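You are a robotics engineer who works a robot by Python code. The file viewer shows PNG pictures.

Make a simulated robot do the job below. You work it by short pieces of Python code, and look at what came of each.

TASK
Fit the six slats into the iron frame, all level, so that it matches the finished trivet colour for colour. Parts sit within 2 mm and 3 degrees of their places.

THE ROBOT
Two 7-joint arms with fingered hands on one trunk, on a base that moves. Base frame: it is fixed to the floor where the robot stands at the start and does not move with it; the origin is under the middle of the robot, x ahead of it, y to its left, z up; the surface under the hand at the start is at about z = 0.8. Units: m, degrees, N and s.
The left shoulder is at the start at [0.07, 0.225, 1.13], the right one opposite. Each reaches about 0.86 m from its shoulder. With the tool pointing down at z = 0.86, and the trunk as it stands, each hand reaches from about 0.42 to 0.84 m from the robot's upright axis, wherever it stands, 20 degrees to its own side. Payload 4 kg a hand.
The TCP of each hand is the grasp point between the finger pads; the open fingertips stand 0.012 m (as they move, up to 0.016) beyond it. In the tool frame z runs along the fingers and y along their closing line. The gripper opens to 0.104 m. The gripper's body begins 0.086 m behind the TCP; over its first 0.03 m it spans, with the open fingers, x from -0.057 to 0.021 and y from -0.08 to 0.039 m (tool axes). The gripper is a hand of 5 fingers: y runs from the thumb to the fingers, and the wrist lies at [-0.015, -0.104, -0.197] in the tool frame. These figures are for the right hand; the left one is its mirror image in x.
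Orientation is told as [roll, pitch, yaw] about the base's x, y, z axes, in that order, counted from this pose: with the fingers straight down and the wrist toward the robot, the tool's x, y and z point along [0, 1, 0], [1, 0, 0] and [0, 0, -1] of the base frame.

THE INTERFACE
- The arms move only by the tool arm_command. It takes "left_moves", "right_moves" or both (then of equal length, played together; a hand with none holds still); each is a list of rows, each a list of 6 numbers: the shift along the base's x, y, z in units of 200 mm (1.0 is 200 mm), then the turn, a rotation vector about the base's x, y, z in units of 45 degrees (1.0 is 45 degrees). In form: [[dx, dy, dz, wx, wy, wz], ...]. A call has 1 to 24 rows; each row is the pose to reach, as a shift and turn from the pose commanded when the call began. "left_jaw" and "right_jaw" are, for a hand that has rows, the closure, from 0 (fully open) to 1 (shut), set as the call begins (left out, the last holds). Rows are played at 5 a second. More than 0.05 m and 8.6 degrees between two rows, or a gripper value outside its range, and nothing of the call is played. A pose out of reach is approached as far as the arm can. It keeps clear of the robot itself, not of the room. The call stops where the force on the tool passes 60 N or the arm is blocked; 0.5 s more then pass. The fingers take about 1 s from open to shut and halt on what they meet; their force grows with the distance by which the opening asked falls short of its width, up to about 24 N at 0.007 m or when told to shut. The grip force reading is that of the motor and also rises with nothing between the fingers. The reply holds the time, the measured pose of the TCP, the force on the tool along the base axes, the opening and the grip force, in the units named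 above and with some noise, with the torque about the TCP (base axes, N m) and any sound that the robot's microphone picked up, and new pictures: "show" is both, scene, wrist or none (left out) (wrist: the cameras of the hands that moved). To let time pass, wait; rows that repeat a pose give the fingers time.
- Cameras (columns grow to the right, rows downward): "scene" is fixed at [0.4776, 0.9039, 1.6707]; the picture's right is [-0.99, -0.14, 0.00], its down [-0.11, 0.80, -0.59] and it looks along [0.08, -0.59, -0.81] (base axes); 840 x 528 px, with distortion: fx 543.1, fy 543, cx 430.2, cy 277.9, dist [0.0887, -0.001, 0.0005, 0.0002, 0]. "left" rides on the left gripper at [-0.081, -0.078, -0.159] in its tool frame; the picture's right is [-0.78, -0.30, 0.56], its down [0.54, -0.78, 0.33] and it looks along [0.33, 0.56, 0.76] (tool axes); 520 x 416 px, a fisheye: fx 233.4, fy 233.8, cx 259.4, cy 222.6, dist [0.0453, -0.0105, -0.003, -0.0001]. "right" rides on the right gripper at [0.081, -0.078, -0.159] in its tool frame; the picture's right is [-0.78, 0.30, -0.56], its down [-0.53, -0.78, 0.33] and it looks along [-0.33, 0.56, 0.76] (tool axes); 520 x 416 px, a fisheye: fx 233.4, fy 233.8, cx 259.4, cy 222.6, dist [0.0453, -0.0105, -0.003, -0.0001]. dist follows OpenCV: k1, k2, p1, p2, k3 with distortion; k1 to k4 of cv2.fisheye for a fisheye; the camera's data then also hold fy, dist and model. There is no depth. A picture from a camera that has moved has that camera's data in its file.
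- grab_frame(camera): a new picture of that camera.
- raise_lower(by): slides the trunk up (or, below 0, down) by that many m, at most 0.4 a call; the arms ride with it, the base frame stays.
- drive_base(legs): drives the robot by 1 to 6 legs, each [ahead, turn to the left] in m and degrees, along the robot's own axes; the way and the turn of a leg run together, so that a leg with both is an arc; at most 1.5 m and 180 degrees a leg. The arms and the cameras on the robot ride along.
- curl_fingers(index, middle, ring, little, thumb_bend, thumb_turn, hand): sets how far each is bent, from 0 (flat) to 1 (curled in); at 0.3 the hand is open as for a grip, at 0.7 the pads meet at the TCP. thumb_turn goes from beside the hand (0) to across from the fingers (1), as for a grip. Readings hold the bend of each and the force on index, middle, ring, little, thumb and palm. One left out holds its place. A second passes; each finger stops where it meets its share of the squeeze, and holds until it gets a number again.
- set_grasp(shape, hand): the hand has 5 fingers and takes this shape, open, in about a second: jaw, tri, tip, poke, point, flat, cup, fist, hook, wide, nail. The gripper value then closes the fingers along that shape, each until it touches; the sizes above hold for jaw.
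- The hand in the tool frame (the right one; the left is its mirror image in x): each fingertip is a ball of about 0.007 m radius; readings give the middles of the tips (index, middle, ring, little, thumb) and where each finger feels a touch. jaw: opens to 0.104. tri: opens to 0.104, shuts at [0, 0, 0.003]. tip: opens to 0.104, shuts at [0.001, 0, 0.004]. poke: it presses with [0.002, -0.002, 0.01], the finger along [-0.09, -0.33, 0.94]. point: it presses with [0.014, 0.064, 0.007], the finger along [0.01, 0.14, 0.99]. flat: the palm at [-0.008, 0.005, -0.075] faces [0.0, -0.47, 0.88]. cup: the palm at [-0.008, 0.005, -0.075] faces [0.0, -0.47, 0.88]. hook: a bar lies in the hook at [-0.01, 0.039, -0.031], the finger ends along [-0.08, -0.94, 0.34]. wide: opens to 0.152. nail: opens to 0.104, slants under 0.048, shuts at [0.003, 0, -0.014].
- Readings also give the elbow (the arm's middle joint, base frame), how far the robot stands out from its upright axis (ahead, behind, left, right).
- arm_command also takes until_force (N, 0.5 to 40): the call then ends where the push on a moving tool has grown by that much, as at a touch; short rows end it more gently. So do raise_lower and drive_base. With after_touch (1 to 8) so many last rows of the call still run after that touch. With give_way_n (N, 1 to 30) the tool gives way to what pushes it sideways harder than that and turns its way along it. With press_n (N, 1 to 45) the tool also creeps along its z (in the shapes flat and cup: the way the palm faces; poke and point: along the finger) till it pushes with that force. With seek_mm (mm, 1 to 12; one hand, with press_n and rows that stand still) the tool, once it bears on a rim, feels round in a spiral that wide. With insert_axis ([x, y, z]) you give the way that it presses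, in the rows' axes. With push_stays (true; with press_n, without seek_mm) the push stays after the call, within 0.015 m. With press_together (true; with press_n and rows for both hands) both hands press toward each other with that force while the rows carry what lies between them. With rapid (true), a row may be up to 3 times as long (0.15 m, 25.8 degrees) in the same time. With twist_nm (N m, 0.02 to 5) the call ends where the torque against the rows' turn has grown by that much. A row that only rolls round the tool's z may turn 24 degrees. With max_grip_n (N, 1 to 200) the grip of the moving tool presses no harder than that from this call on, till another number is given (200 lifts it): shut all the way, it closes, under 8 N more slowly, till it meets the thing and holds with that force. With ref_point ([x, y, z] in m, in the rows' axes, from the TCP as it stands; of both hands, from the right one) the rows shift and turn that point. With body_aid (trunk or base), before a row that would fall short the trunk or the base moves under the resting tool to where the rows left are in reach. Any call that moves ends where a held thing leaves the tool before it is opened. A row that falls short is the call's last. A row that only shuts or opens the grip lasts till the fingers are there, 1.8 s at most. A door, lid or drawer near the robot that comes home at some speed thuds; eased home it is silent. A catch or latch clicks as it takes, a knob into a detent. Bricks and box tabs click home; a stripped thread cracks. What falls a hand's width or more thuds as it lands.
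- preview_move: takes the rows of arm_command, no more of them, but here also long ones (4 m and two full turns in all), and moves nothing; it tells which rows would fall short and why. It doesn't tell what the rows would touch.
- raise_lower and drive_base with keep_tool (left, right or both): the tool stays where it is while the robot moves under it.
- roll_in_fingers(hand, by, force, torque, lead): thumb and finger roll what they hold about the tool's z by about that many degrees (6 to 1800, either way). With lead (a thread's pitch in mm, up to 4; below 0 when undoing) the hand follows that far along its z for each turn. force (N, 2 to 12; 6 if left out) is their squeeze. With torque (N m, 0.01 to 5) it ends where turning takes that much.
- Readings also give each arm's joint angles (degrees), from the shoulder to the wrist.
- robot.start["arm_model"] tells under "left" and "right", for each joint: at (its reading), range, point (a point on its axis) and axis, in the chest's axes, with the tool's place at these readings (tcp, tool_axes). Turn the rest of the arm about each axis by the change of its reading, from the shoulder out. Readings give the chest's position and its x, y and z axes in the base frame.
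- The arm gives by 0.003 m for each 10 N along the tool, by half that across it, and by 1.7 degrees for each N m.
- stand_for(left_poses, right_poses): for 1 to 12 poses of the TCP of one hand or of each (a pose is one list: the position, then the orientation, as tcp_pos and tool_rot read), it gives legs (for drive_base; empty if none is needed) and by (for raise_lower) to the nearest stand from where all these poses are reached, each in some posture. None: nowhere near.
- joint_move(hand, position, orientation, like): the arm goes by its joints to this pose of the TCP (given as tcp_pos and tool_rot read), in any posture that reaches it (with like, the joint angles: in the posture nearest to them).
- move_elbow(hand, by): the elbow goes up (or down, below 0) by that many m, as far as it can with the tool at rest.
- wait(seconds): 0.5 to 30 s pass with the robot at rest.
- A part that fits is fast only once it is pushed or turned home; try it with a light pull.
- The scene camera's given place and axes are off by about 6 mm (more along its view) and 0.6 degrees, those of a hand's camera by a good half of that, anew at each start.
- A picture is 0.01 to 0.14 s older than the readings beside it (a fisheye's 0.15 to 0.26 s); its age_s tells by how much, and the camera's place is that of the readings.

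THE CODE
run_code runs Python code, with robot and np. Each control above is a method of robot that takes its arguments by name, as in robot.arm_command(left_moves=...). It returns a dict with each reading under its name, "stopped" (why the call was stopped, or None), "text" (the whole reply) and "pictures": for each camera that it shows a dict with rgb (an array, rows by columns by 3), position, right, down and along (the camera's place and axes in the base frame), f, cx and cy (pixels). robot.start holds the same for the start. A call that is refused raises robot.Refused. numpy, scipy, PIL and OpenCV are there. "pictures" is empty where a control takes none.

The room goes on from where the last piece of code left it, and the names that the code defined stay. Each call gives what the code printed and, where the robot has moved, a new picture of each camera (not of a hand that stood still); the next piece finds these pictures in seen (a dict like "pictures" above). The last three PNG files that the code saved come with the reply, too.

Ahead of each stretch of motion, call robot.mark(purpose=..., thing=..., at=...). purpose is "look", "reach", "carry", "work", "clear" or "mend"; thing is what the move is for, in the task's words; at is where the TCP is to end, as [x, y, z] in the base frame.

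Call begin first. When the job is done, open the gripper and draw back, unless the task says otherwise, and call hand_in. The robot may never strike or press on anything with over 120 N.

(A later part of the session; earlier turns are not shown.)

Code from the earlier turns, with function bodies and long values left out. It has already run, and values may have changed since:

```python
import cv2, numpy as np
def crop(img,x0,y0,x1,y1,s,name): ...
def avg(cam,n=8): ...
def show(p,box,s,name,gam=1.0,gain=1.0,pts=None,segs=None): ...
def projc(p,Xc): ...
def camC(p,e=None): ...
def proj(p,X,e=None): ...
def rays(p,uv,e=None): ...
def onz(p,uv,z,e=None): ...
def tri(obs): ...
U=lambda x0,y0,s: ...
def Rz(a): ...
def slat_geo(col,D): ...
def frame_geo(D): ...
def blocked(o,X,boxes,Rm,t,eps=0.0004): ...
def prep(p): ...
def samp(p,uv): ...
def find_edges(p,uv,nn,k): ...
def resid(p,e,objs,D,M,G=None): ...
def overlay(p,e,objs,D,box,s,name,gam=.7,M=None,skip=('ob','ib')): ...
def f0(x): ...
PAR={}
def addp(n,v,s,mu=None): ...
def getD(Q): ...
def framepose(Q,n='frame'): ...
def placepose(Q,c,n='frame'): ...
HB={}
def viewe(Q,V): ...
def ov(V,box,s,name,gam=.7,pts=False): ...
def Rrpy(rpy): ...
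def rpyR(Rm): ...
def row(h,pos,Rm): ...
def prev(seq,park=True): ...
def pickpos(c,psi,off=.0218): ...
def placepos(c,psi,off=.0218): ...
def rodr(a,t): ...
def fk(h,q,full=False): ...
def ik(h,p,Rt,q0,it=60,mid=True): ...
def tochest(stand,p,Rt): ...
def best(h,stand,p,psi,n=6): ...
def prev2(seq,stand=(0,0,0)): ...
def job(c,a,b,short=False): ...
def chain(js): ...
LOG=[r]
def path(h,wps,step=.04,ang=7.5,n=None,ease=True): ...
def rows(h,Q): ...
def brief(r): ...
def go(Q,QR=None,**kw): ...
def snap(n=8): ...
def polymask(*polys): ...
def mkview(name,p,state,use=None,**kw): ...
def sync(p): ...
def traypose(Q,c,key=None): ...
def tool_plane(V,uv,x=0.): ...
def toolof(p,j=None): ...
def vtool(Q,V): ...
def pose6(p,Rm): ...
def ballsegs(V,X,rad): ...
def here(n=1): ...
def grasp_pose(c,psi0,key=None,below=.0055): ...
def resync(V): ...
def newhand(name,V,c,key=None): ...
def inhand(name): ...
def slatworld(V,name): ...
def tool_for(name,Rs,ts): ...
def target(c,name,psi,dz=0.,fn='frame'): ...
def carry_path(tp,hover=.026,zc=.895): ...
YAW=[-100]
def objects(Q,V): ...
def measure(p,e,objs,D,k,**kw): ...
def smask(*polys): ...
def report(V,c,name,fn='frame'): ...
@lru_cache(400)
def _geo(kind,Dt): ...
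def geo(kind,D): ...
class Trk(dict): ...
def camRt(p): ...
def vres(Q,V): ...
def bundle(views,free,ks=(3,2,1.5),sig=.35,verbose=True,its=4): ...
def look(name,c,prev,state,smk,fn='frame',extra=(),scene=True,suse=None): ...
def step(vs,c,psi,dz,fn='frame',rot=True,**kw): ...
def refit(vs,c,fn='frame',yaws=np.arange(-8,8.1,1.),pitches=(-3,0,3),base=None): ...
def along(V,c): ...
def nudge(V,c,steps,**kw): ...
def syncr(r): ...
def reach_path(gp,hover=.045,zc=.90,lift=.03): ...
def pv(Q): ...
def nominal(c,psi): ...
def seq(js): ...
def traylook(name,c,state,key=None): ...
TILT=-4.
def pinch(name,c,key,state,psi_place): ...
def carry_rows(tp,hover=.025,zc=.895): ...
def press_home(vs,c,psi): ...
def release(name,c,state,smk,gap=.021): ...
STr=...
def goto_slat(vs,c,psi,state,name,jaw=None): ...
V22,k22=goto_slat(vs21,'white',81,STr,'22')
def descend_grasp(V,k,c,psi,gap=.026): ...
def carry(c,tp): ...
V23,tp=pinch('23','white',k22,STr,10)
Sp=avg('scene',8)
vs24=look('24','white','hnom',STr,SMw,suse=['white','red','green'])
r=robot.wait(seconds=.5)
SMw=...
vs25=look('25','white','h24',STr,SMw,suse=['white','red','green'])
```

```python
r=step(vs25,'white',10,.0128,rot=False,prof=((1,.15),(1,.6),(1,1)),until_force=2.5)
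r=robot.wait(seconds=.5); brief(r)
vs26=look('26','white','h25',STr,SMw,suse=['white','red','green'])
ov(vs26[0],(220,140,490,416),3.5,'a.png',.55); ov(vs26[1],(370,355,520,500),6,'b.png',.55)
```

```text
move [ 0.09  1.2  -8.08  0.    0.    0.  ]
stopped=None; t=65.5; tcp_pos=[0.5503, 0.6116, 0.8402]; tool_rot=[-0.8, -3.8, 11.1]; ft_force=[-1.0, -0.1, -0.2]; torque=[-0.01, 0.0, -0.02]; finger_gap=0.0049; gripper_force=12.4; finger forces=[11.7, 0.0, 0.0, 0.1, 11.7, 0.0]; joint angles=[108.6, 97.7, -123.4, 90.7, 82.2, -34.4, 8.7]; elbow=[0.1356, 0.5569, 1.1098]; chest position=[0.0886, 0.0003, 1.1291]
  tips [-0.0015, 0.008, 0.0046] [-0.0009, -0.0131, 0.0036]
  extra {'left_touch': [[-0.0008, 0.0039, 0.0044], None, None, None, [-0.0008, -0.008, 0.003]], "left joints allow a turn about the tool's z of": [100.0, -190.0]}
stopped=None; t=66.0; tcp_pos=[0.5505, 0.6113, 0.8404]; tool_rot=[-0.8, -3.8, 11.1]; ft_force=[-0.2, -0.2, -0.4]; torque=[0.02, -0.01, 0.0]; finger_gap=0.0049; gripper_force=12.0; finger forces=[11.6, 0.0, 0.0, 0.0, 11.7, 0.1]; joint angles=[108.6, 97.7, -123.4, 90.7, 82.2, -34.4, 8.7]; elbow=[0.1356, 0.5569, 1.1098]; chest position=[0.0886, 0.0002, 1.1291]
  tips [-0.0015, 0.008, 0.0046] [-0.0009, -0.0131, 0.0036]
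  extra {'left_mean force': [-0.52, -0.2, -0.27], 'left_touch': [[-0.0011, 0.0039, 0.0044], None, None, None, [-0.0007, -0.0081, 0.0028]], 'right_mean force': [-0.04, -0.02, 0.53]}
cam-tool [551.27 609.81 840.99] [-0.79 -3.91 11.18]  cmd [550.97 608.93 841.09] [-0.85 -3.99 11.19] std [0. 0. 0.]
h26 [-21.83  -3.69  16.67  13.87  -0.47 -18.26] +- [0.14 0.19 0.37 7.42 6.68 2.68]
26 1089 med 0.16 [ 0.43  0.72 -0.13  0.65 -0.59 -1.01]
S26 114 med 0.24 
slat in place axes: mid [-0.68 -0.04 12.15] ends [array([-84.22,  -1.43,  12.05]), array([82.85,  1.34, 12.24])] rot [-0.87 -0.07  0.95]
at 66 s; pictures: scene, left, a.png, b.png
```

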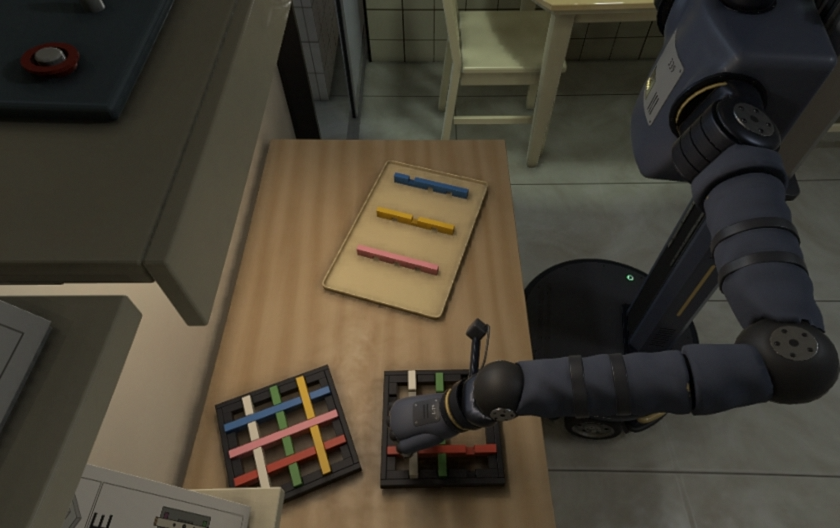

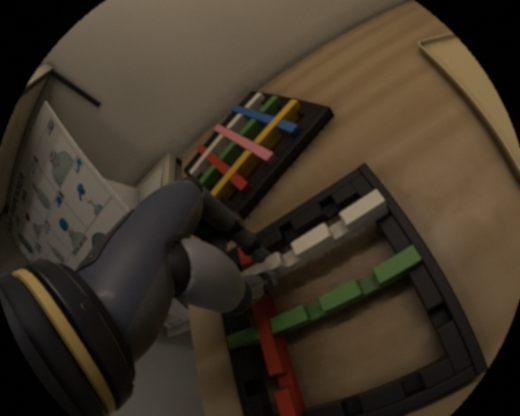

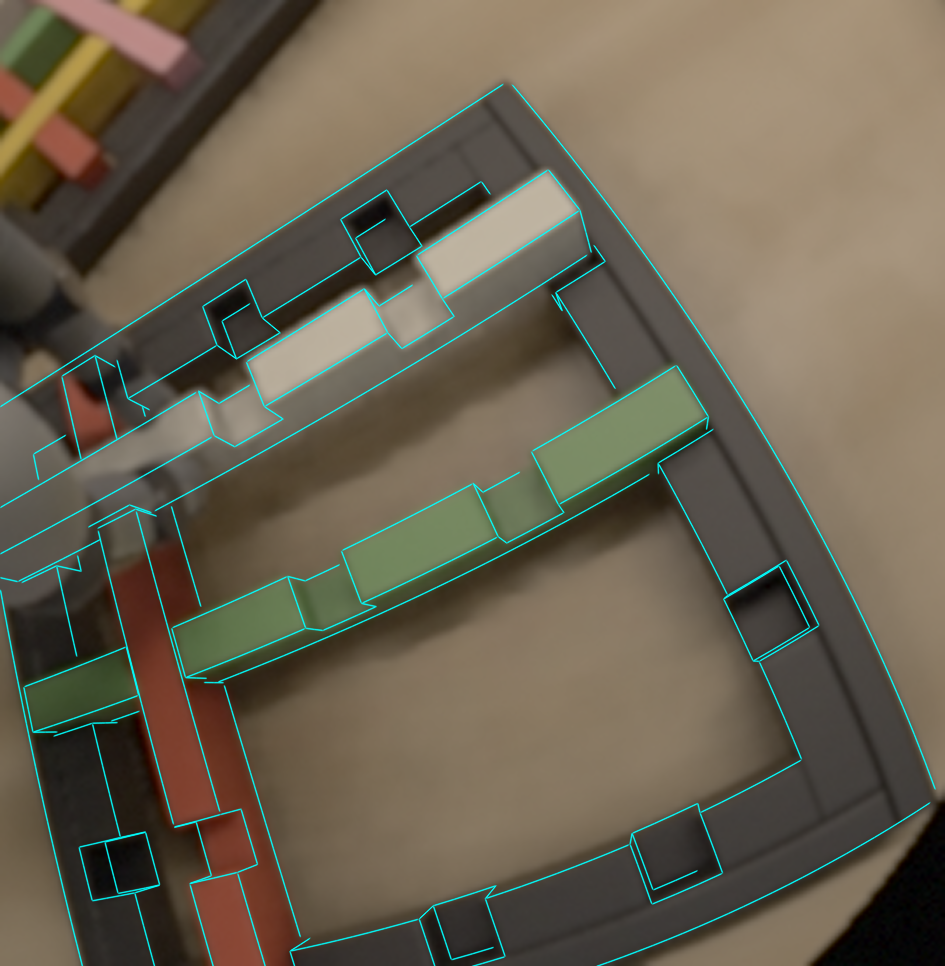

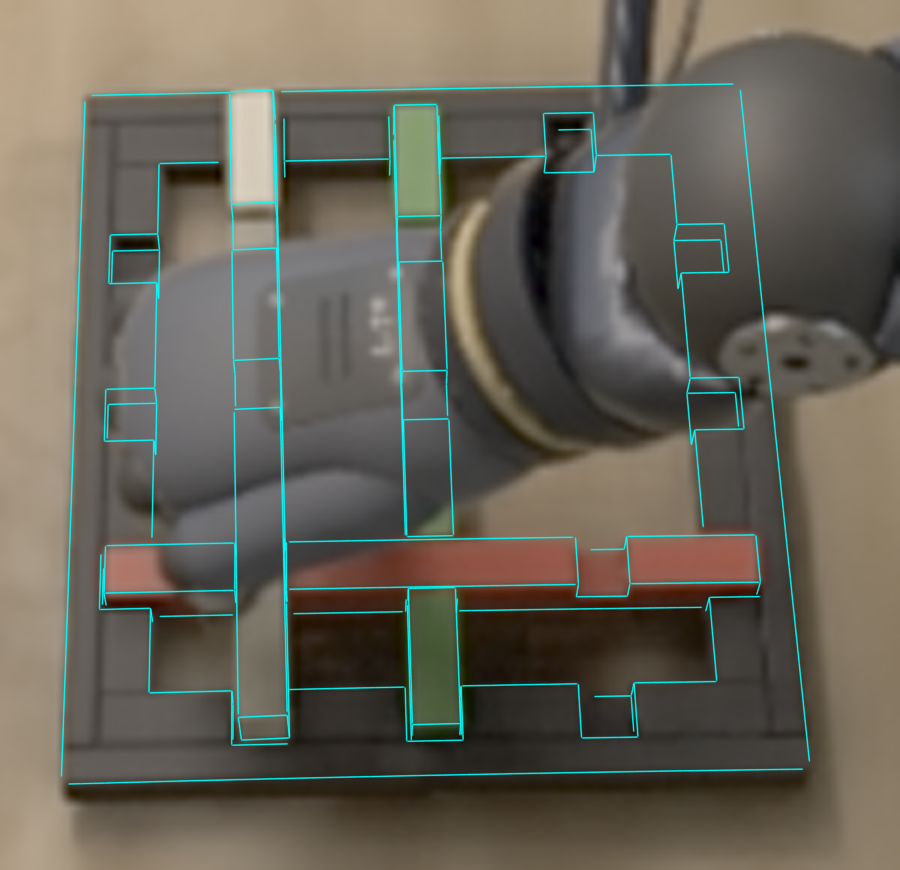

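```python
print(PAR['pl_red']*1000)
bundle(vs26,['j26','h26','pl_red','pl_green'],ks=(1.5,1.2,1.2)); report(vs26[0],'white','h26')
show(vs26[1]['p'],(380,430,450,490),14,'a.png',gam=.45); ov(vs26[1],(380,430,450,490),14,'b.png',.45)
show(vs26[0]['p'],(225,235,315,325),11,'c.png',gam=.5)
```

```text
[-0.4206  0.3428  0.1768  4.4446 -1.1329 -2.4306]
h26 [-21.83  -3.74  16.55  13.46  -0.09 -18.47] +- [0.14 0.19 0.38 7.41 6.74 2.72]
pl_red [-0.06  0.7   0.23  3.56 -2.92  0.36] +- [0.18 0.18 0.21 8.16 4.72 2.33]
pl_green [-0.01 -0.13 -0.39 -5.64  6.92  1.62] +- [0.14 0.13 0.31 6.34 5.77 1.59]
26 1092 med 0.16 [ 0.11  0.43  0.01 -0.46  0.9  -0.62]
S26 116 med 0.19 
slat in place axes: mid [-0.71 -0.   12.26] ends [array([-84.25,  -1.38,  12.15]), array([82.83,  1.38, 12.38])] rot [-0.95 -0.08  0.95]
at 66 s; pictures: a.png, b.png, c.png
```

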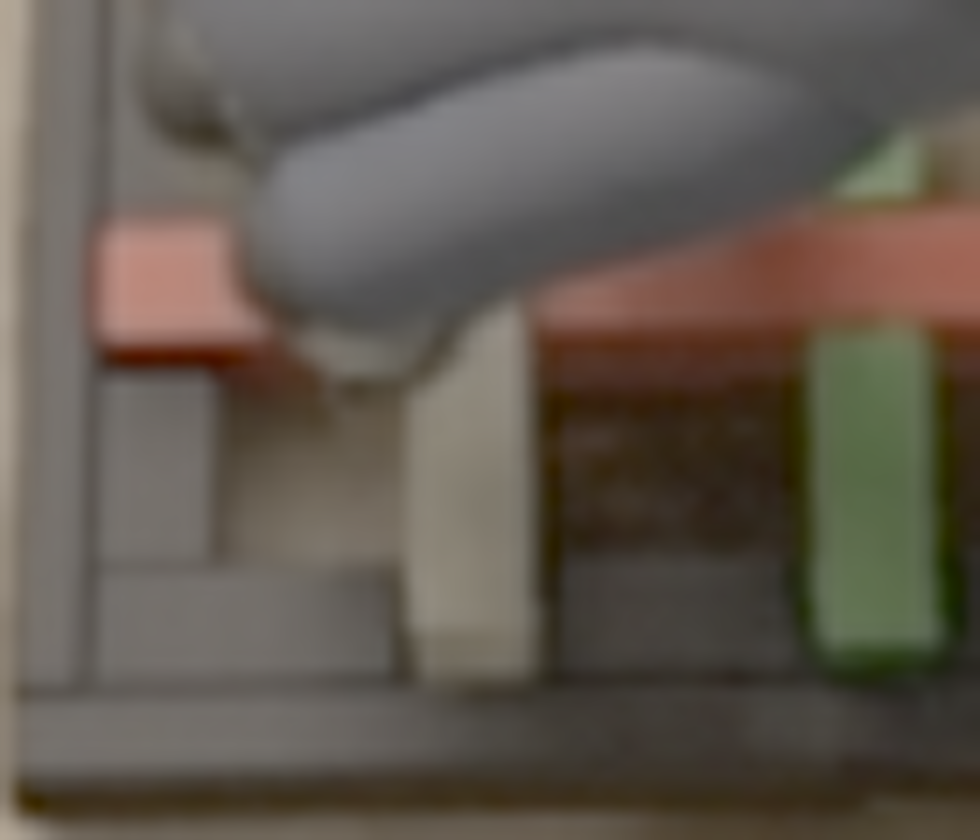

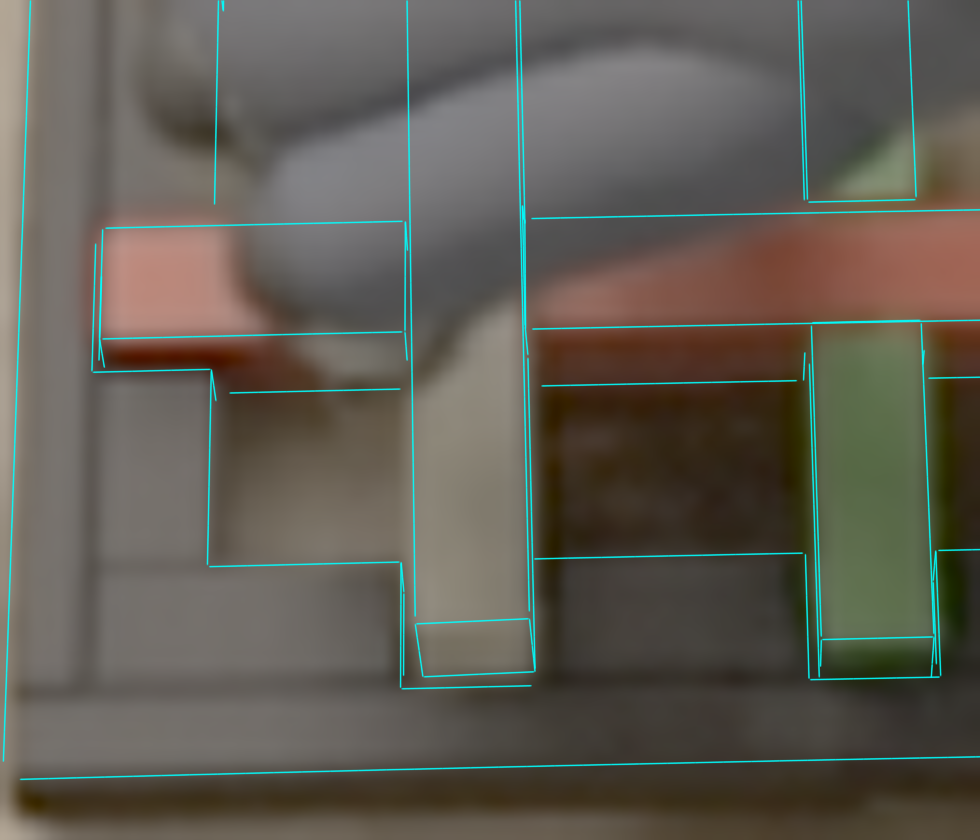

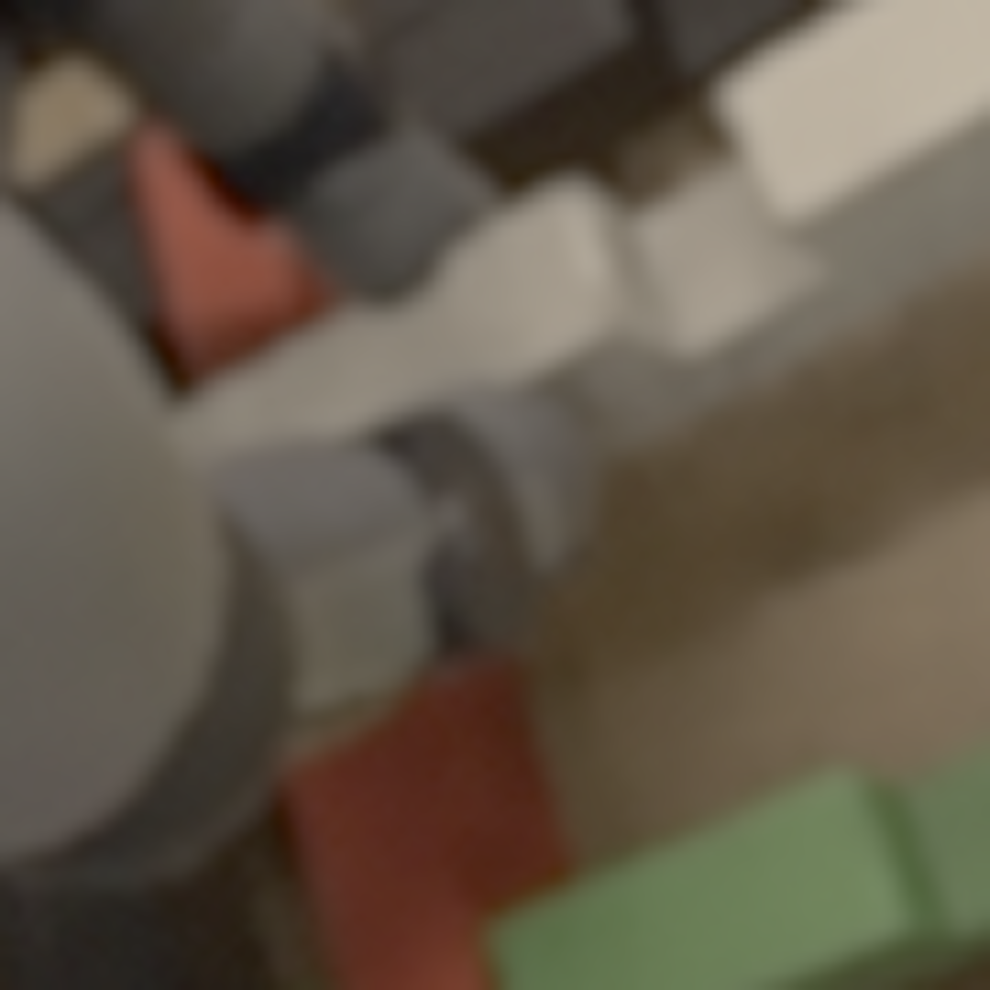

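```python
resync(vs26[0])
r=nudge(vs26[0],'white',[(.6,.3,-.3,-.75)])
r=robot.wait(seconds=.5); brief(r)
vs27=look('27','white','h26',STr,SMw,suse=['white','red','green'],extra=['pl_red'])
```

```text
stopped=None; t=66.7; tcp_pos=[0.5528, 0.6102, 0.8397]; tool_rot=[-0.6, -3.9, 10.3]; ft_force=[0.7, -0.1, -0.8]; torque=[0.02, 0.0, 0.01]; finger_gap=0.0049; gripper_force=11.8; finger forces=[11.8, 0.0, 0.0, 0.0, 11.6, 0.1]; joint angles=[108.6, 97.5, -123.4, 90.4, 83.4, -34.2, 7.1]; elbow=[0.1393, 0.5525, 1.1091]; chest position=[0.0886, 0.0001, 1.1291]
  tips [-0.0015, 0.008, 0.0046] [-0.0009, -0.0131, 0.0036]
  extra {'left_touch': [[-0.0012, 0.0042, 0.004], None, None, None, [-0.0013, -0.0079, 0.0034]], "left joints allow a turn about the tool's z of": [100.0, -190.0]}
stopped=None; t=67.2; tcp_pos=[0.553, 0.6103, 0.8393]; tool_rot=[-0.8, -3.9, 10.5]; ft_force=[-0.1, -0.5, -0.6]; torque=[-0.05, -0.05, 0.0]; finger_gap=0.0049; gripper_force=12.4; finger forces=[11.7, 0.0, 0.0, 0.0, 11.8, 0.0]; joint angles=[108.5, 97.4, -123.5, 90.3, 83.4, -34.1, 7.2]; elbow=[0.136, 0.5568, 1.1087]; chest position=[0.0886, 0.0002, 1.1291]
  tips [-0.0015, 0.008, 0.0046] [-0.0009, -0.0131, 0.0036]
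  extra {'left_mean force': [-0.3, -0.04, 0.1], 'left_touch': [[-0.0009, 0.0049, 0.0035], None, None, None, [-0.001, -0.0074, 0.0034]], 'right_mean force': [0.01, 0.06, 0.42]}
cam-tool [552.36 608.57 839.6 ] [-0.81 -3.87 10.33]  cmd [551.21 609.23 840.32] [-0.84 -3.87 10.46] std [0. 0. 0.]
h27 [-21.95  -3.53  16.61   8.04  -2.57 -12.04] +- [0.14 0.17 0.35 6.63 6.07 2.46]
pl_red [ 0.56  0.64  0.19  1.22 -4.8   0.93] +- [0.18 0.18 0.2  8.15 4.63 2.26]
27 1088 med 0.17 [-0.18  0.77 -0.64  1.14 -2.65 -2.68]
S27 115 med 0.18 
slat in place axes: mid [ 0.25  0.68 11.73] ends [array([-83.29,  -0.6 ,  11.4 ]), array([83.79,  1.97, 12.06])] rot [-1.24 -0.23  0.88]
at 67 s; pictures: scene
```

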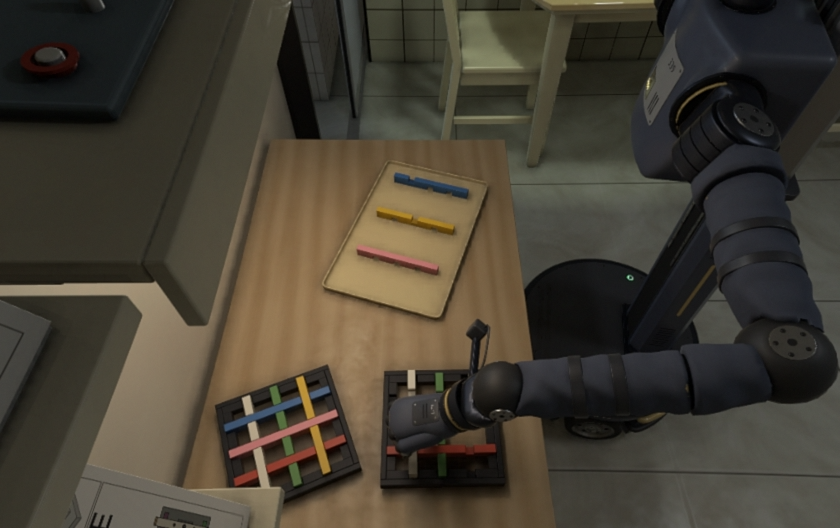

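```python
from scipy.spatial import cKDTree
_measure2=measure
def alledges(p,e,objs,D,names):
    Rm,o=camC(p,e); G={n:geo(v[0],D) for n,v in objs.items()}; UV=[];T=[]
    for n in names:
        kind,Ro,to=objs[n]; Ew=G[n][1]@Ro.T+to
        ln=np.linalg.norm(proj(p,Ew[:,0],e)-proj(p,Ew[:,1],e),axis=1); I=[];F=[]
        for i in range(len(Ew)):
            if ln[i]<2 or ln[i]>600: continue
            m=int(ln[i]/1.5)+1; I+=[i]*m; F+=list((np.arange(m)+.5)/m)
        if not I: continue
        I=np.array(I);F=np.array(F); d=Ew[I,1]-Ew[I,0]; X=Ew[I,0]+d*F[:,None]; ok=np.ones(len(X),bool)
        for n2 in names: ok&=~blocked(o,X,G[n2][0],objs[n2][1],objs[n2][2])
        uv=proj(p,X[ok],e); t=proj(p,X[ok]+d[ok]*1e-3,e)-uv; UV.append(uv);T.append(t/np.linalg.norm(t,axis=1,keepdims=True))
    return np.concatenate(UV),np.concatenate(T)
def measure(p,e,objs,D,k,**kw):
    M=_measure2(p,e,objs,D,k,**kw)
    if not M: return M
    names=[n for n in objs if n in M or n=='frame']
    UV,T=alledges(p,e,objs,D,names); tree=cKDTree(UV); lim=2.3 if p['model']!='fisheye' else 3.0; out={}
    for n,(I,F,uv,nn,w) in M.items():
        kind,Ro,to=objs[n]; E=geo(kind,D)[1]; q=proj(p,(E[I,0]+(E[I,1]-E[I,0])*F[:,None])@Ro.T+to,e)
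        dd,ii=tree.query(q,k=14,distance_upper_bound=lim+.8); val=np.isfinite(dd); ii=np.where(val,ii,0)
        v=UV[ii]-q[:,None]; dn=np.abs((v*nn[:,None]).sum(2)); dt=np.abs(v[...,0]*nn[:,None,1]-v[...,1]*nn[:,None,0]); par=np.abs((T[ii]*nn[:,None]).sum(2))<.5
        ok=~(val&par&(dn>.25)&(dn<lim)&(dt<1.0)).any(1)
        if ok.sum(): out[n]=tuple(a[ok] for a in (I,F,uv,nn,w))
    return out
keep={k:v.copy() for k,v in PAR.items()}
for vs,nm in((vs25,'25'),(vs26,'26'),(vs27,'27')):
    bundle(vs,['j'+nm,'h'+nm,'pl_red'],ks=(1.5,1.2,1.2)); report(vs[0],'white','h'+nm)
    bundle(vs[:1],['j'+nm,'h'+nm],ks=(1.5,1.2,1.2),verbose=False); print('wrist only'); report(vs[0],'white','h'+nm)
    bundle(vs,['j'+nm,'h'+nm,'pl_red'],ks=(1.5,1.2,1.2),verbose=False)
ov(vs27[1],(380,355,460,490),8,'b.png',.6,pts=True); ov(vs27[0],(230,170,440,340),5,'a.png',.55,pts=True)
```

```text
h25 [-21.65  -3.82  16.38  -0.01  -0.47  -0.61] +- [0.15 0.18 0.4  6.61 7.15 2.9 ]
pl_red [-0.28  0.35  0.19  6.09 -2.01 -0.89] +- [0.2  0.18 0.22 8.39 4.66 2.26]
25 798 med 0.12 [-0.45 -1.01 -1.07 -0.84 -0.17  0.86]
S25 89 med 0.19 
slat in place axes: mid [ 1.13 -0.26 20.9 ] ends [array([-82.42,  -0.08,  20.83]), array([84.68, -0.43, 20.97])] rot [-0.06 -0.05 -0.12]
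wrist only
slat in place axes: mid [ 1.91 -0.39 21.36] ends [array([-81.6 ,   0.93,  19.31]), array([85.43, -1.72, 23.4 ])] rot [ 0.08 -1.4  -0.91]
h26 [-21.91  -3.53  17.17  15.18 -11.21 -14.09] +- [0.15 0.2  0.4  7.44 7.59 3.27]
pl_red [-0.06  0.72  0.24  4.66 -3.32 -0.12] +- [0.21 0.18 0.22 8.24 5.09 2.56]
26 820 med 0.12 [ 0.15  0.44 -0.03 -0.4   0.51 -0.51]
S26 83 med 0.18 
slat in place axes: mid [-0.63  0.24 11.7 ] ends [array([-84.17,  -0.72,  10.7 ]), array([82.9 ,  1.2 , 12.69])] rot [-1.02 -0.68  0.66]
wrist only
slat in place axes: mid [-0.53  0.02 12.18] ends [array([-84.06,  -0.69,  10.72]), array([83.01,  0.72, 13.65])] rot [-0.9  -1.01  0.48]
h27 [-21.96  -3.44  16.87   8.68  -6.7  -10.32] +- [0.15 0.18 0.38 6.68 6.9  2.94]
pl_red [ 0.47  0.66  0.24  2.35 -4.65  0.65] +- [0.2  0.18 0.23 8.31 5.02 2.44]
27 823 med 0.14 [-0.19  0.76 -0.67  1.14 -2.68 -2.4 ]
S27 84 med 0.17 
slat in place axes: mid [ 0.26  0.79 11.51] ends [array([-83.28,  -0.31,  10.86]), array([83.8 ,  1.89, 12.16])] rot [-1.28 -0.45  0.76]
wrist only
slat in place axes: mid [ 0.39  0.68 11.75] ends [array([-83.15,  -0.07,  10.39]), array([83.92,  1.43, 13.12])] rot [-1.17 -0.93  0.51]
at 67 s; pictures: b.png, a.png
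```

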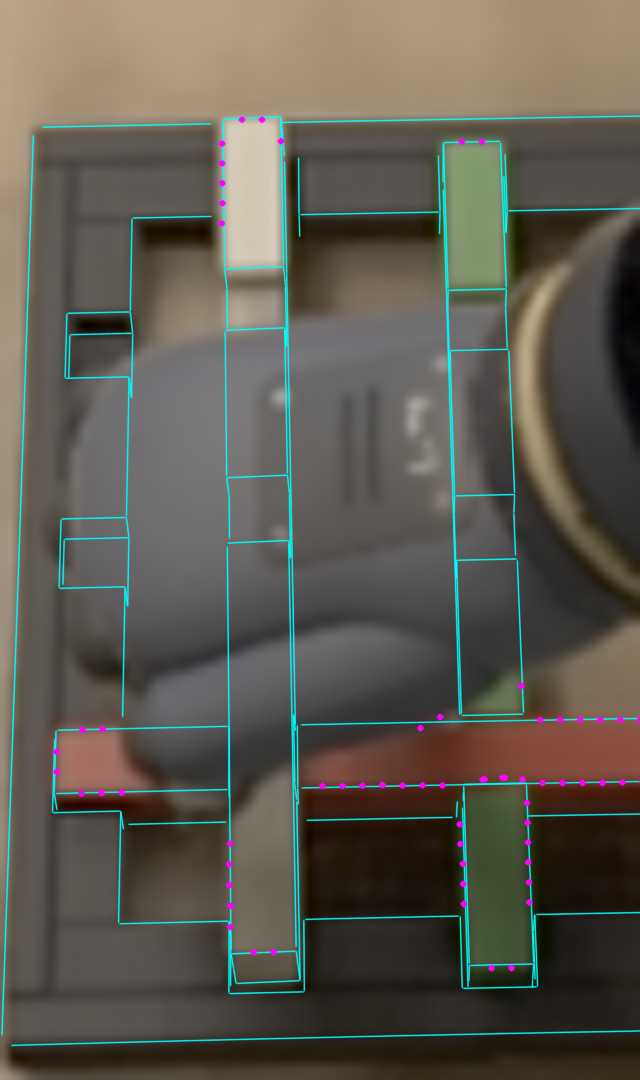

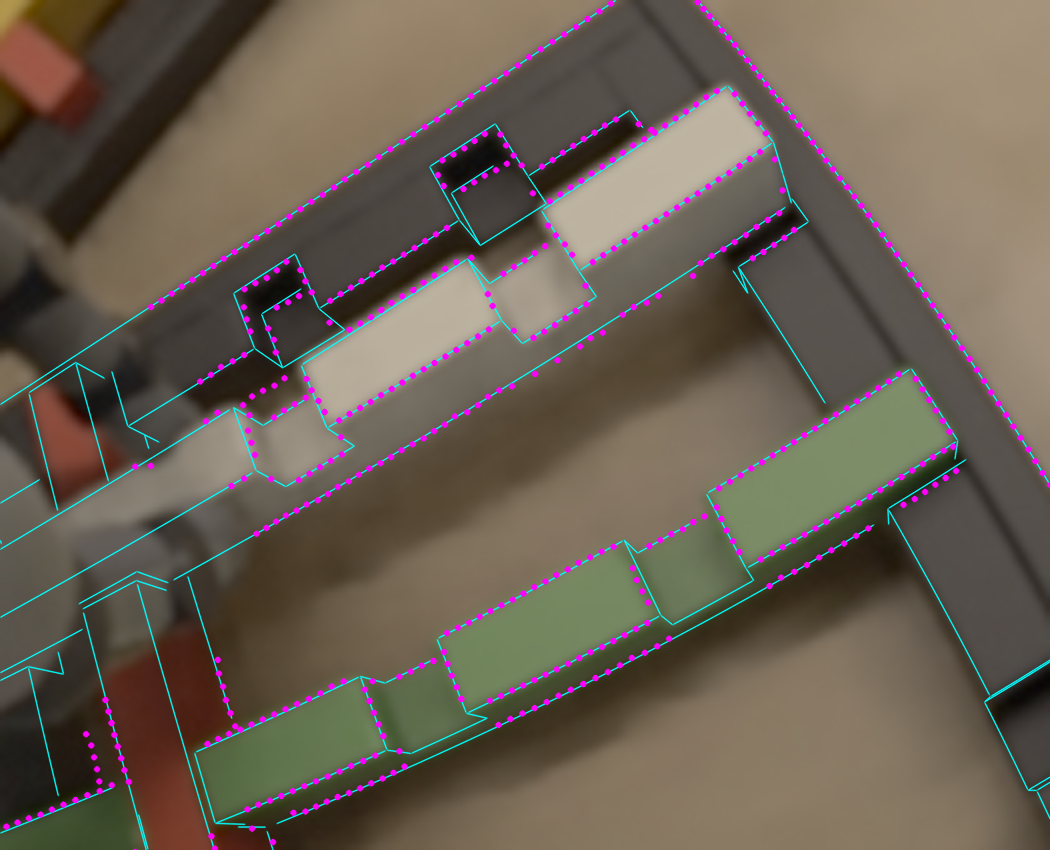

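```python
resync(vs27[0])
r=nudge(vs27[0],'white',[(-.15,-.8,0,-.45)])
r=robot.wait(seconds=.5); brief(r)
vs28=look('28','white','h27',STr,SMw,suse=['white','red','green'],extra=['pl_red'])
```

```text
stopped=None; t=67.6; tcp_pos=[0.5512, 0.6097, 0.8398]; tool_rot=[-0.8, -3.8, 10.0]; ft_force=[-0.5, -0.3, 0.0]; torque=[-0.02, 0.01, 0.01]; finger_gap=0.0049; gripper_force=12.1; finger forces=[11.7, 0.0, 0.0, 0.0, 11.6, 0.0]; joint angles=[108.5, 97.5, -123.5, 90.3, 84.2, -34.1, 6.0]; elbow=[0.134, 0.5515, 1.1101]; chest position=[0.0886, 0.0002, 1.1291]
  tips [-0.0015, 0.008, 0.0046] [-0.0009, -0.0131, 0.0036]
  extra {'left_touch': [[-0.0016, 0.0044, 0.0042], None, None, None, [-0.0011, -0.0077, 0.0027]], "left joints allow a turn about the tool's z of": [100.0, -190.0]}
stopped=None; t=68.1; tcp_pos=[0.5511, 0.6099, 0.8398]; tool_rot=[-0.8, -3.8, 10.0]; ft_force=[0.2, 0.3, -0.8]; torque=[0.0, 0.0, -0.01]; finger_gap=0.0049; gripper_force=12.5; finger forces=[11.7, 0.0, 0.1, 0.1, 11.7, 0.0]; joint angles=[108.5, 97.6, -123.5, 90.3, 84.2, -34.1, 6.0]; elbow=[0.134, 0.5515, 1.1101]; chest position=[0.0886, 0.0002, 1.1291]
  tips [-0.0015, 0.008, 0.0046] [-0.0009, -0.0131, 0.0036]
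  extra {'left_mean force': [0.09, -0.24, -0.26], 'left_touch': [[-0.0012, 0.0037, 0.004], None, None, None, [-0.0009, -0.0081, 0.0026]], 'right_mean force': [-0.18, 0.44, 0.28]}
cam-tool [550.74 609.98 840.96] [-0.82 -3.85  9.83]  cmd [550.84 609.01 840.19] [-0.79 -4.04 10.  ] std [0. 0. 0.]
h28 [-21.91  -3.34  17.27  -2.83   6.8    2.14] +- [0.15 0.18 0.39 6.71 7.19 3.04]
pl_red [ 0.49  0.71  0.27  3.44 -6.4   0.85] +- [0.21 0.18 0.22 8.38 4.96 2.41]
28 798 med 0.12 [ 1.77  0.22  0.19  1.57 -2.35 -2.8 ]
S28 83 med 0.12 
slat in place axes: mid [ 0.16 -0.16 10.95] ends [array([-83.38,  -0.39,  10.8 ]), array([83.71,  0.07, 11.09])] rot [-1.12 -0.1   0.16]
at 68 s; pictures: scene
```

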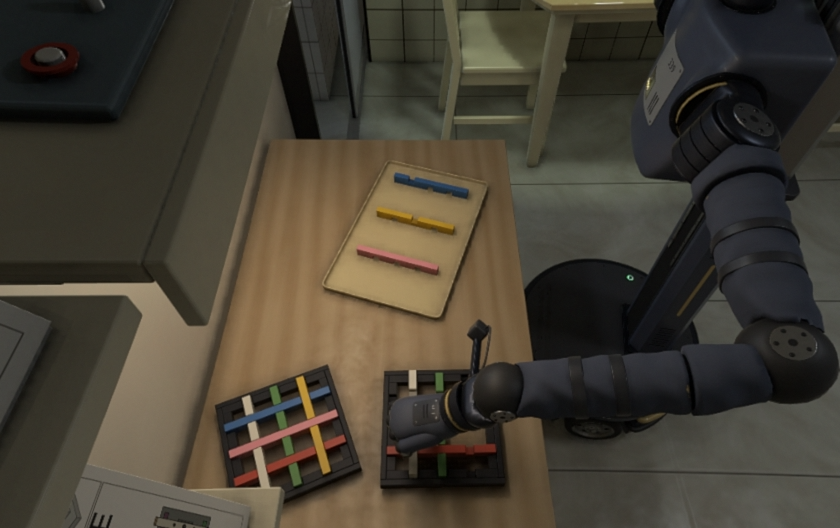

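```python
resync(vs28[0])
r=nudge(vs28[0],'white',[(-.3,0,-1.5),(-.3,0,-3.5),(-.3,0,-6)],until_force=2.5)
if r['stopped']: syncr(r)
r=robot.wait(seconds=.5); brief(r)
vs29=look('29','white','h28',STr,SMw,suse=['white','red','green'],extra=['pl_red'])
refit(vs29,'white',yaws=[-1,0,1],pitches=(-4,-2,0,2,4),base='h28')
ov(vs29[0],(220,140,490,416),3.5,'a.png',.55); ov(vs29[1],(370,355,520,500),6,'b.png',.55)
```

```text
stopped=None; t=69.0; tcp_pos=[0.5509, 0.6106, 0.8347]; tool_rot=[-0.8, -3.8, 10.0]; ft_force=[0.4, 0.0, -0.5]; torque=[-0.01, 0.01, 0.02]; finger_gap=0.0049; gripper_force=12.3; finger forces=[11.5, 0.0, 0.1, 0.0, 11.9, 0.0]; joint angles=[107.9, 97.2, -124.1, 89.9, 84.5, -32.9, 6.0]; elbow=[0.1367, 0.5526, 1.1101]; chest position=[0.0886, 0.0002, 1.1291]
  tips [-0.0015, 0.008, 0.0046] [-0.0009, -0.0131, 0.0036]
  extra {'left_touch': [[-0.0013, 0.0043, 0.0045], None, None, None, [-0.0007, -0.0079, 0.003]], "left joints allow a turn about the tool's z of": [0.0, -190.0]}
stopped=None; t=69.5; tcp_pos=[0.5509, 0.6106, 0.8347]; tool_rot=[-0.8, -3.8, 10.0]; ft_force=[-0.3, 0.3, -0.2]; torque=[0.0, -0.01, 0.01]; finger_gap=0.0049; gripper_force=11.9; finger forces=[11.4, 0.0, 0.1, 0.0, 11.9, 0.0]; joint angles=[108.0, 97.2, -124.1, 89.9, 84.4, -32.9, 6.0]; elbow=[0.1367, 0.5526, 1.1101]; chest position=[0.0886, 0.0002, 1.1291]
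  tips [-0.0015, 0.008, 0.0046] [-0.0009, -0.0131, 0.0036]
  extra {'left_mean force': [-0.45, 0.13, 0.01], 'left_touch': [[-0.0005, 0.003, 0.0035], None, None, None, [-0.0016, -0.0076, 0.0037]], 'right_mean force': [0.31, 0.2, 0.04]}
cam-tool [552.09 608.69 835.09] [-0.79 -3.85  9.84]  cmd [550.72 609.2  834.01] [-0.84 -4.05  9.95] std [0. 0. 0.]
h29 [-21.97  -3.47  17.33  -0.22  -3.82   5.32] +- [0.17 0.18 0.41 6.18 8.43 3.57]
pl_red [ 0.37  0.68  0.23  4.23 -5.03  0.31] +- [0.22 0.18 0.22 8.22 5.03 2.47]
29 842 med 0.13 [ 0.57  1.66 -0.26  1.18 -2.76 -1.97]
S29 76 med 0.14 
slat in place axes: mid [ 0.03 -0.27  5.47] ends [array([-83.52,  -0.03,   5.16]), array([83.58, -0.51,  5.78])] rot [-1.13 -0.21 -0.16]
(np.float64(166.84702408200795), 1, -2)
h29 [-22.19  -3.61  16.95  -1.48  25.17  -9.79] +- [0.2  0.18 0.41 6.13 8.06 3.34]
29 841 med 0.12 [ 0.56  1.65 -0.26  1.13 -2.75 -1.99]
S29 81 med 0.14 
slat in place axes: mid [ 0.24 -0.44  5.84] ends [array([-83.3 ,   0.02,   5.05]), array([83.79, -0.91,  6.63])] rot [-1.06 -0.54 -0.32]
at 70 s; pictures: scene, left, a.png, b.png
```

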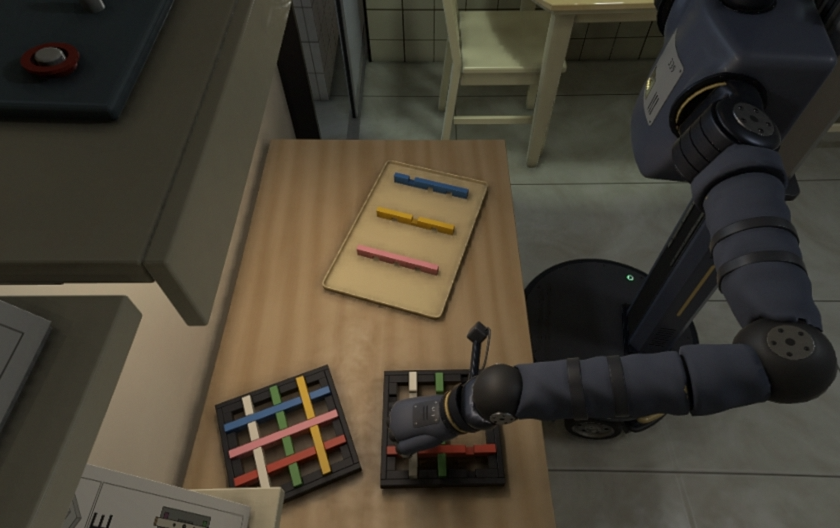

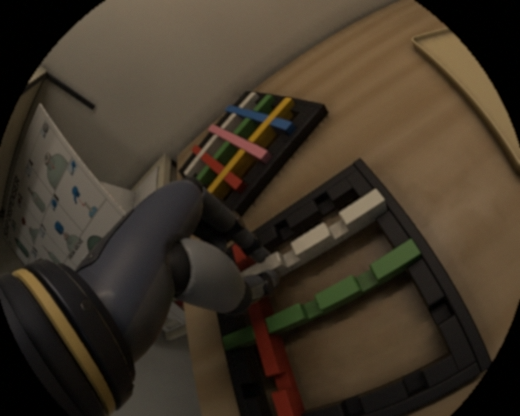

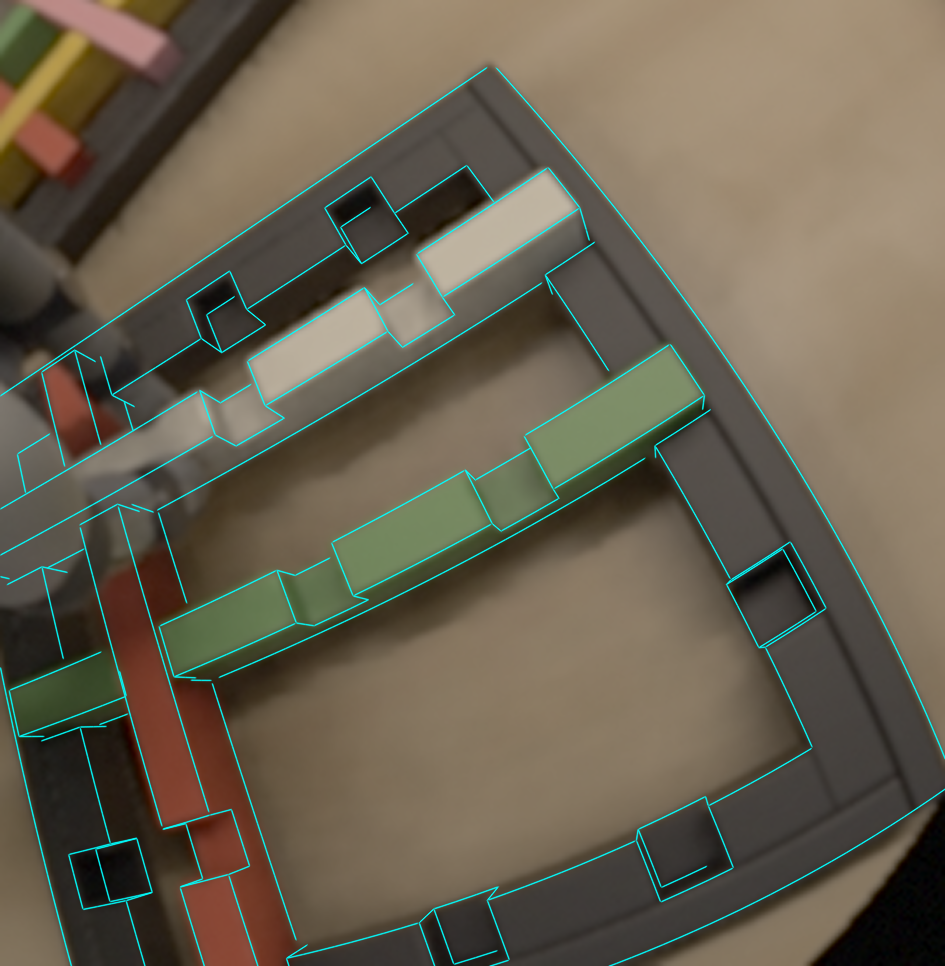

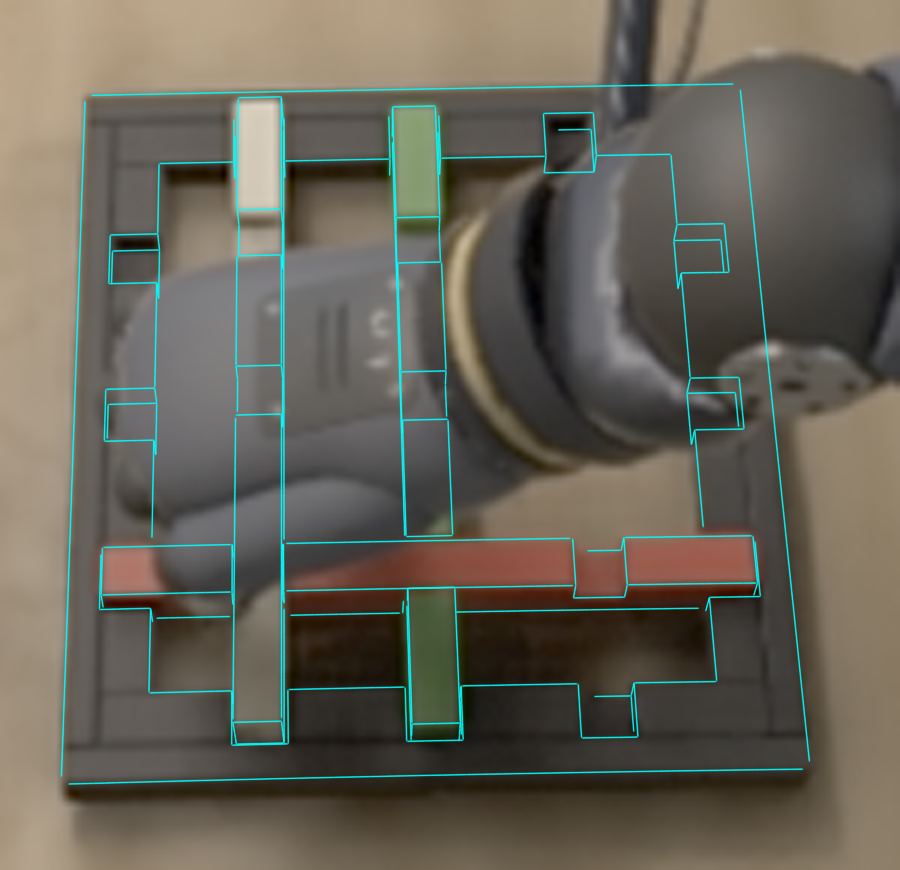

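```python
r=press_home(vs29,'white',10)
ez=target('white','h29',10)[2]; print('tcp z',r['left_tcp_pos'][2],'expected',ez)
if r['stopped'] and r['left_tcp_pos'][2]<ez+.0012:
    vs30,STw=release('30','white',STr,SMw,gap=.020)
    ov(vs30[0],(220,140,490,416),4,'a.png',.55)
```

```text
move [ 0.39  0.32 -8.84  0.    0.    0.  ]
stopped=stopped in row 4 (left hand): the force on the tool changed by as much as was asked; the commanded pose now lies on the row's line, as far along as the tool got; t=70.8; tcp_pos=[0.552, 0.6097, 0.8286]; tool_rot=[-0.8, -3.8, 10.0]; ft_force=[-0.6, -0.8, 0.7]; torque=[0.02, 0.03, 0.01]; finger_gap=0.0049; gripper_force=12.0; finger forces=[11.5, 0.0, 0.1, 0.1, 12.5, 0.1]; joint angles=[107.2, 96.7, -124.6, 89.5, 84.7, -31.6, 6.1]; elbow=[0.1412, 0.5553, 1.1107]; chest position=[0.0883, 0.0001, 1.1291]
  tips [-0.0015, 0.008, 0.0046] [-0.0009, -0.0131, 0.0036]
  extra {'left_touch': [[-0.0013, 0.0037, 0.0039], None, None, None, [-0.0003, -0.008, 0.0028]], "left joints allow a turn about the tool's z of": [0.0, 0.0], 'stopped in row 4 (left hand)': "the force on the tool changed by as much as was asked; the commanded pose now lies on the row's line, as far along as the tool got"}
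tcp z 0.8286 expected 0.8290387062064984
stopped=None; t=72.3; tcp_pos=[0.5527, 0.6096, 0.829]; tool_rot=[-0.8, -3.8, 10.0]; ft_force=[0.2, -0.3, 0.2]; torque=[-0.01, -0.01, 0.0]; finger_gap=0.0171; gripper_force=0.0; finger forces=[0.0, 0.0, 0.1, 0.0, 0.0, 0.0]; joint angles=[107.2, 96.5, -124.7, 89.3, 84.8, -31.6, 6.1]; elbow=[0.1433, 0.5542, 1.1121]; chest position=[0.0886, 0.0001, 1.1291]
  tips [-0.0005, 0.0182, 0.0052] [0.0008, -0.0181, 0.0031]
  extra {'left_mean force': [-0.65, -0.14, 0.28], 'right_mean force': [-0.11, -0.11, -0.12], "left joints allow a turn about the tool's z of": [0.0, 0.0]}
cam-tool [551.59 609.2  828.91] [-0.77 -3.77  9.84]  cmd [552.  609.7 828.6] [-0.8 -3.8 10. ] std [0. 0. 0.]
pl_green [-0.09  0.31 -0.43 -4.56  8.82 -0.45] +- [0.13 0.14 0.3  6.52 6.21 1.84]
pl_red [ 0.51  0.66  0.03  4.01  0.42 -1.57] +- [0.21 0.2  0.24 8.54 5.79 3.01]
pl_white [  0.26  -0.05   0.4  -11.87  -7.16  -3.01] +- [0.17 0.21 0.42 6.13 7.88 3.78]
30 820 med 0.12 [-0.06 -0.76  0.46  0.74 -1.06 -1.36]
S30 77 med 0.16
at 72 s; pictures: scene, left, a.png
```

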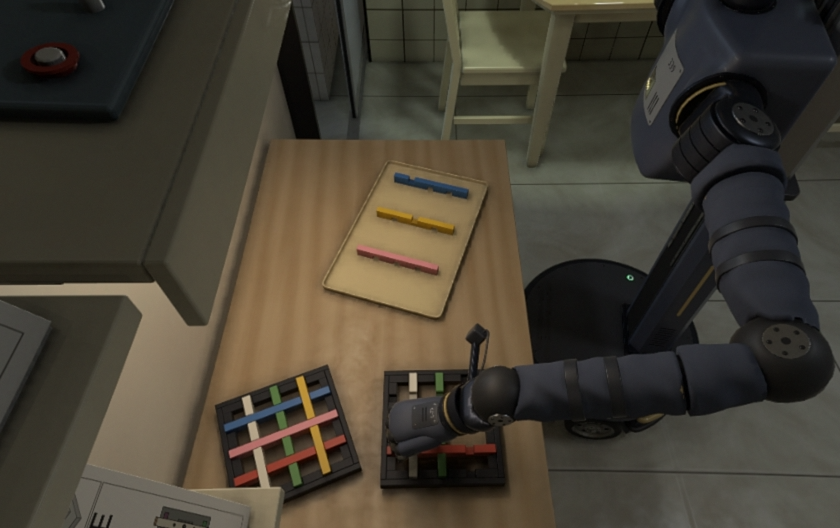

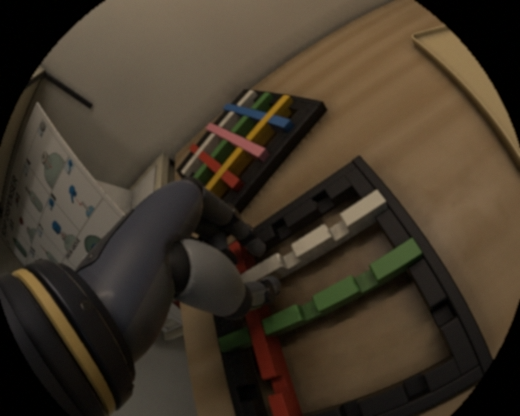

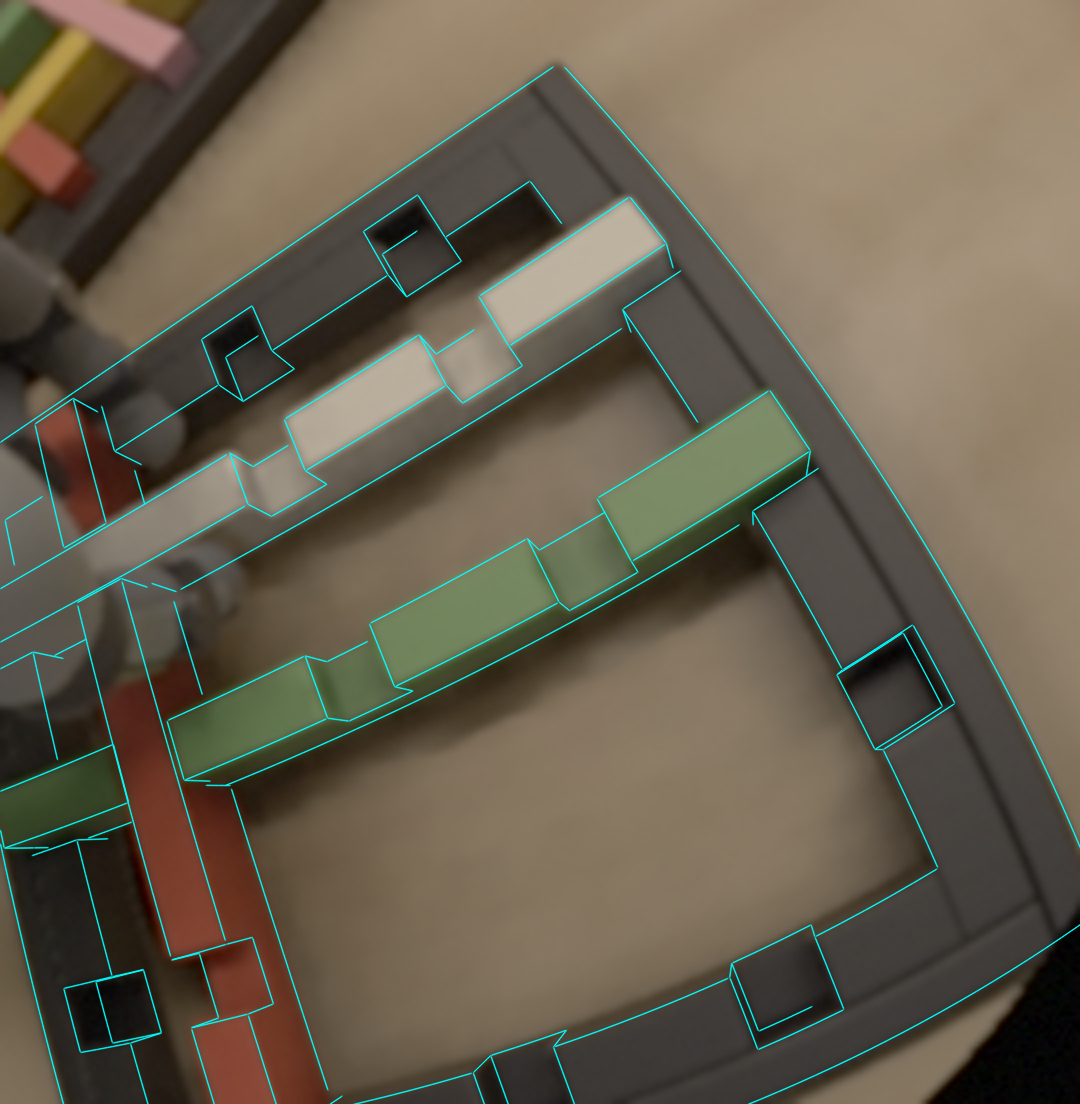

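```python
resync(vs30[0])
for js in ([('blue',-99,100)],[('blue',81,-80)],[('blue',-99,100),('yellow',81,10)],[('blue',-99,100),('yellow',81,10),('pink',81,100)]):
    print(js)
    try: pv(seq(js))
    except robot.Refused as e: print(e)
for a in(81,-99):
    Q=reach_path(grasp_pose('blue',a)); pv(Q)
```

```text
[('blue', -99, 100)]
6 every row is in reach
[('blue', 81, -80)]
6 every row is in reach
[('blue', -99, 100), ('yellow', 81, 10)]
10 every row is in reach
[('blue', -99, 100), ('yellow', 81, 10), ('pink', 81, 100)]
14 every row is in reach
17 every row is in reach
17 every row is in reach
at 72 s; pictures: scene
```

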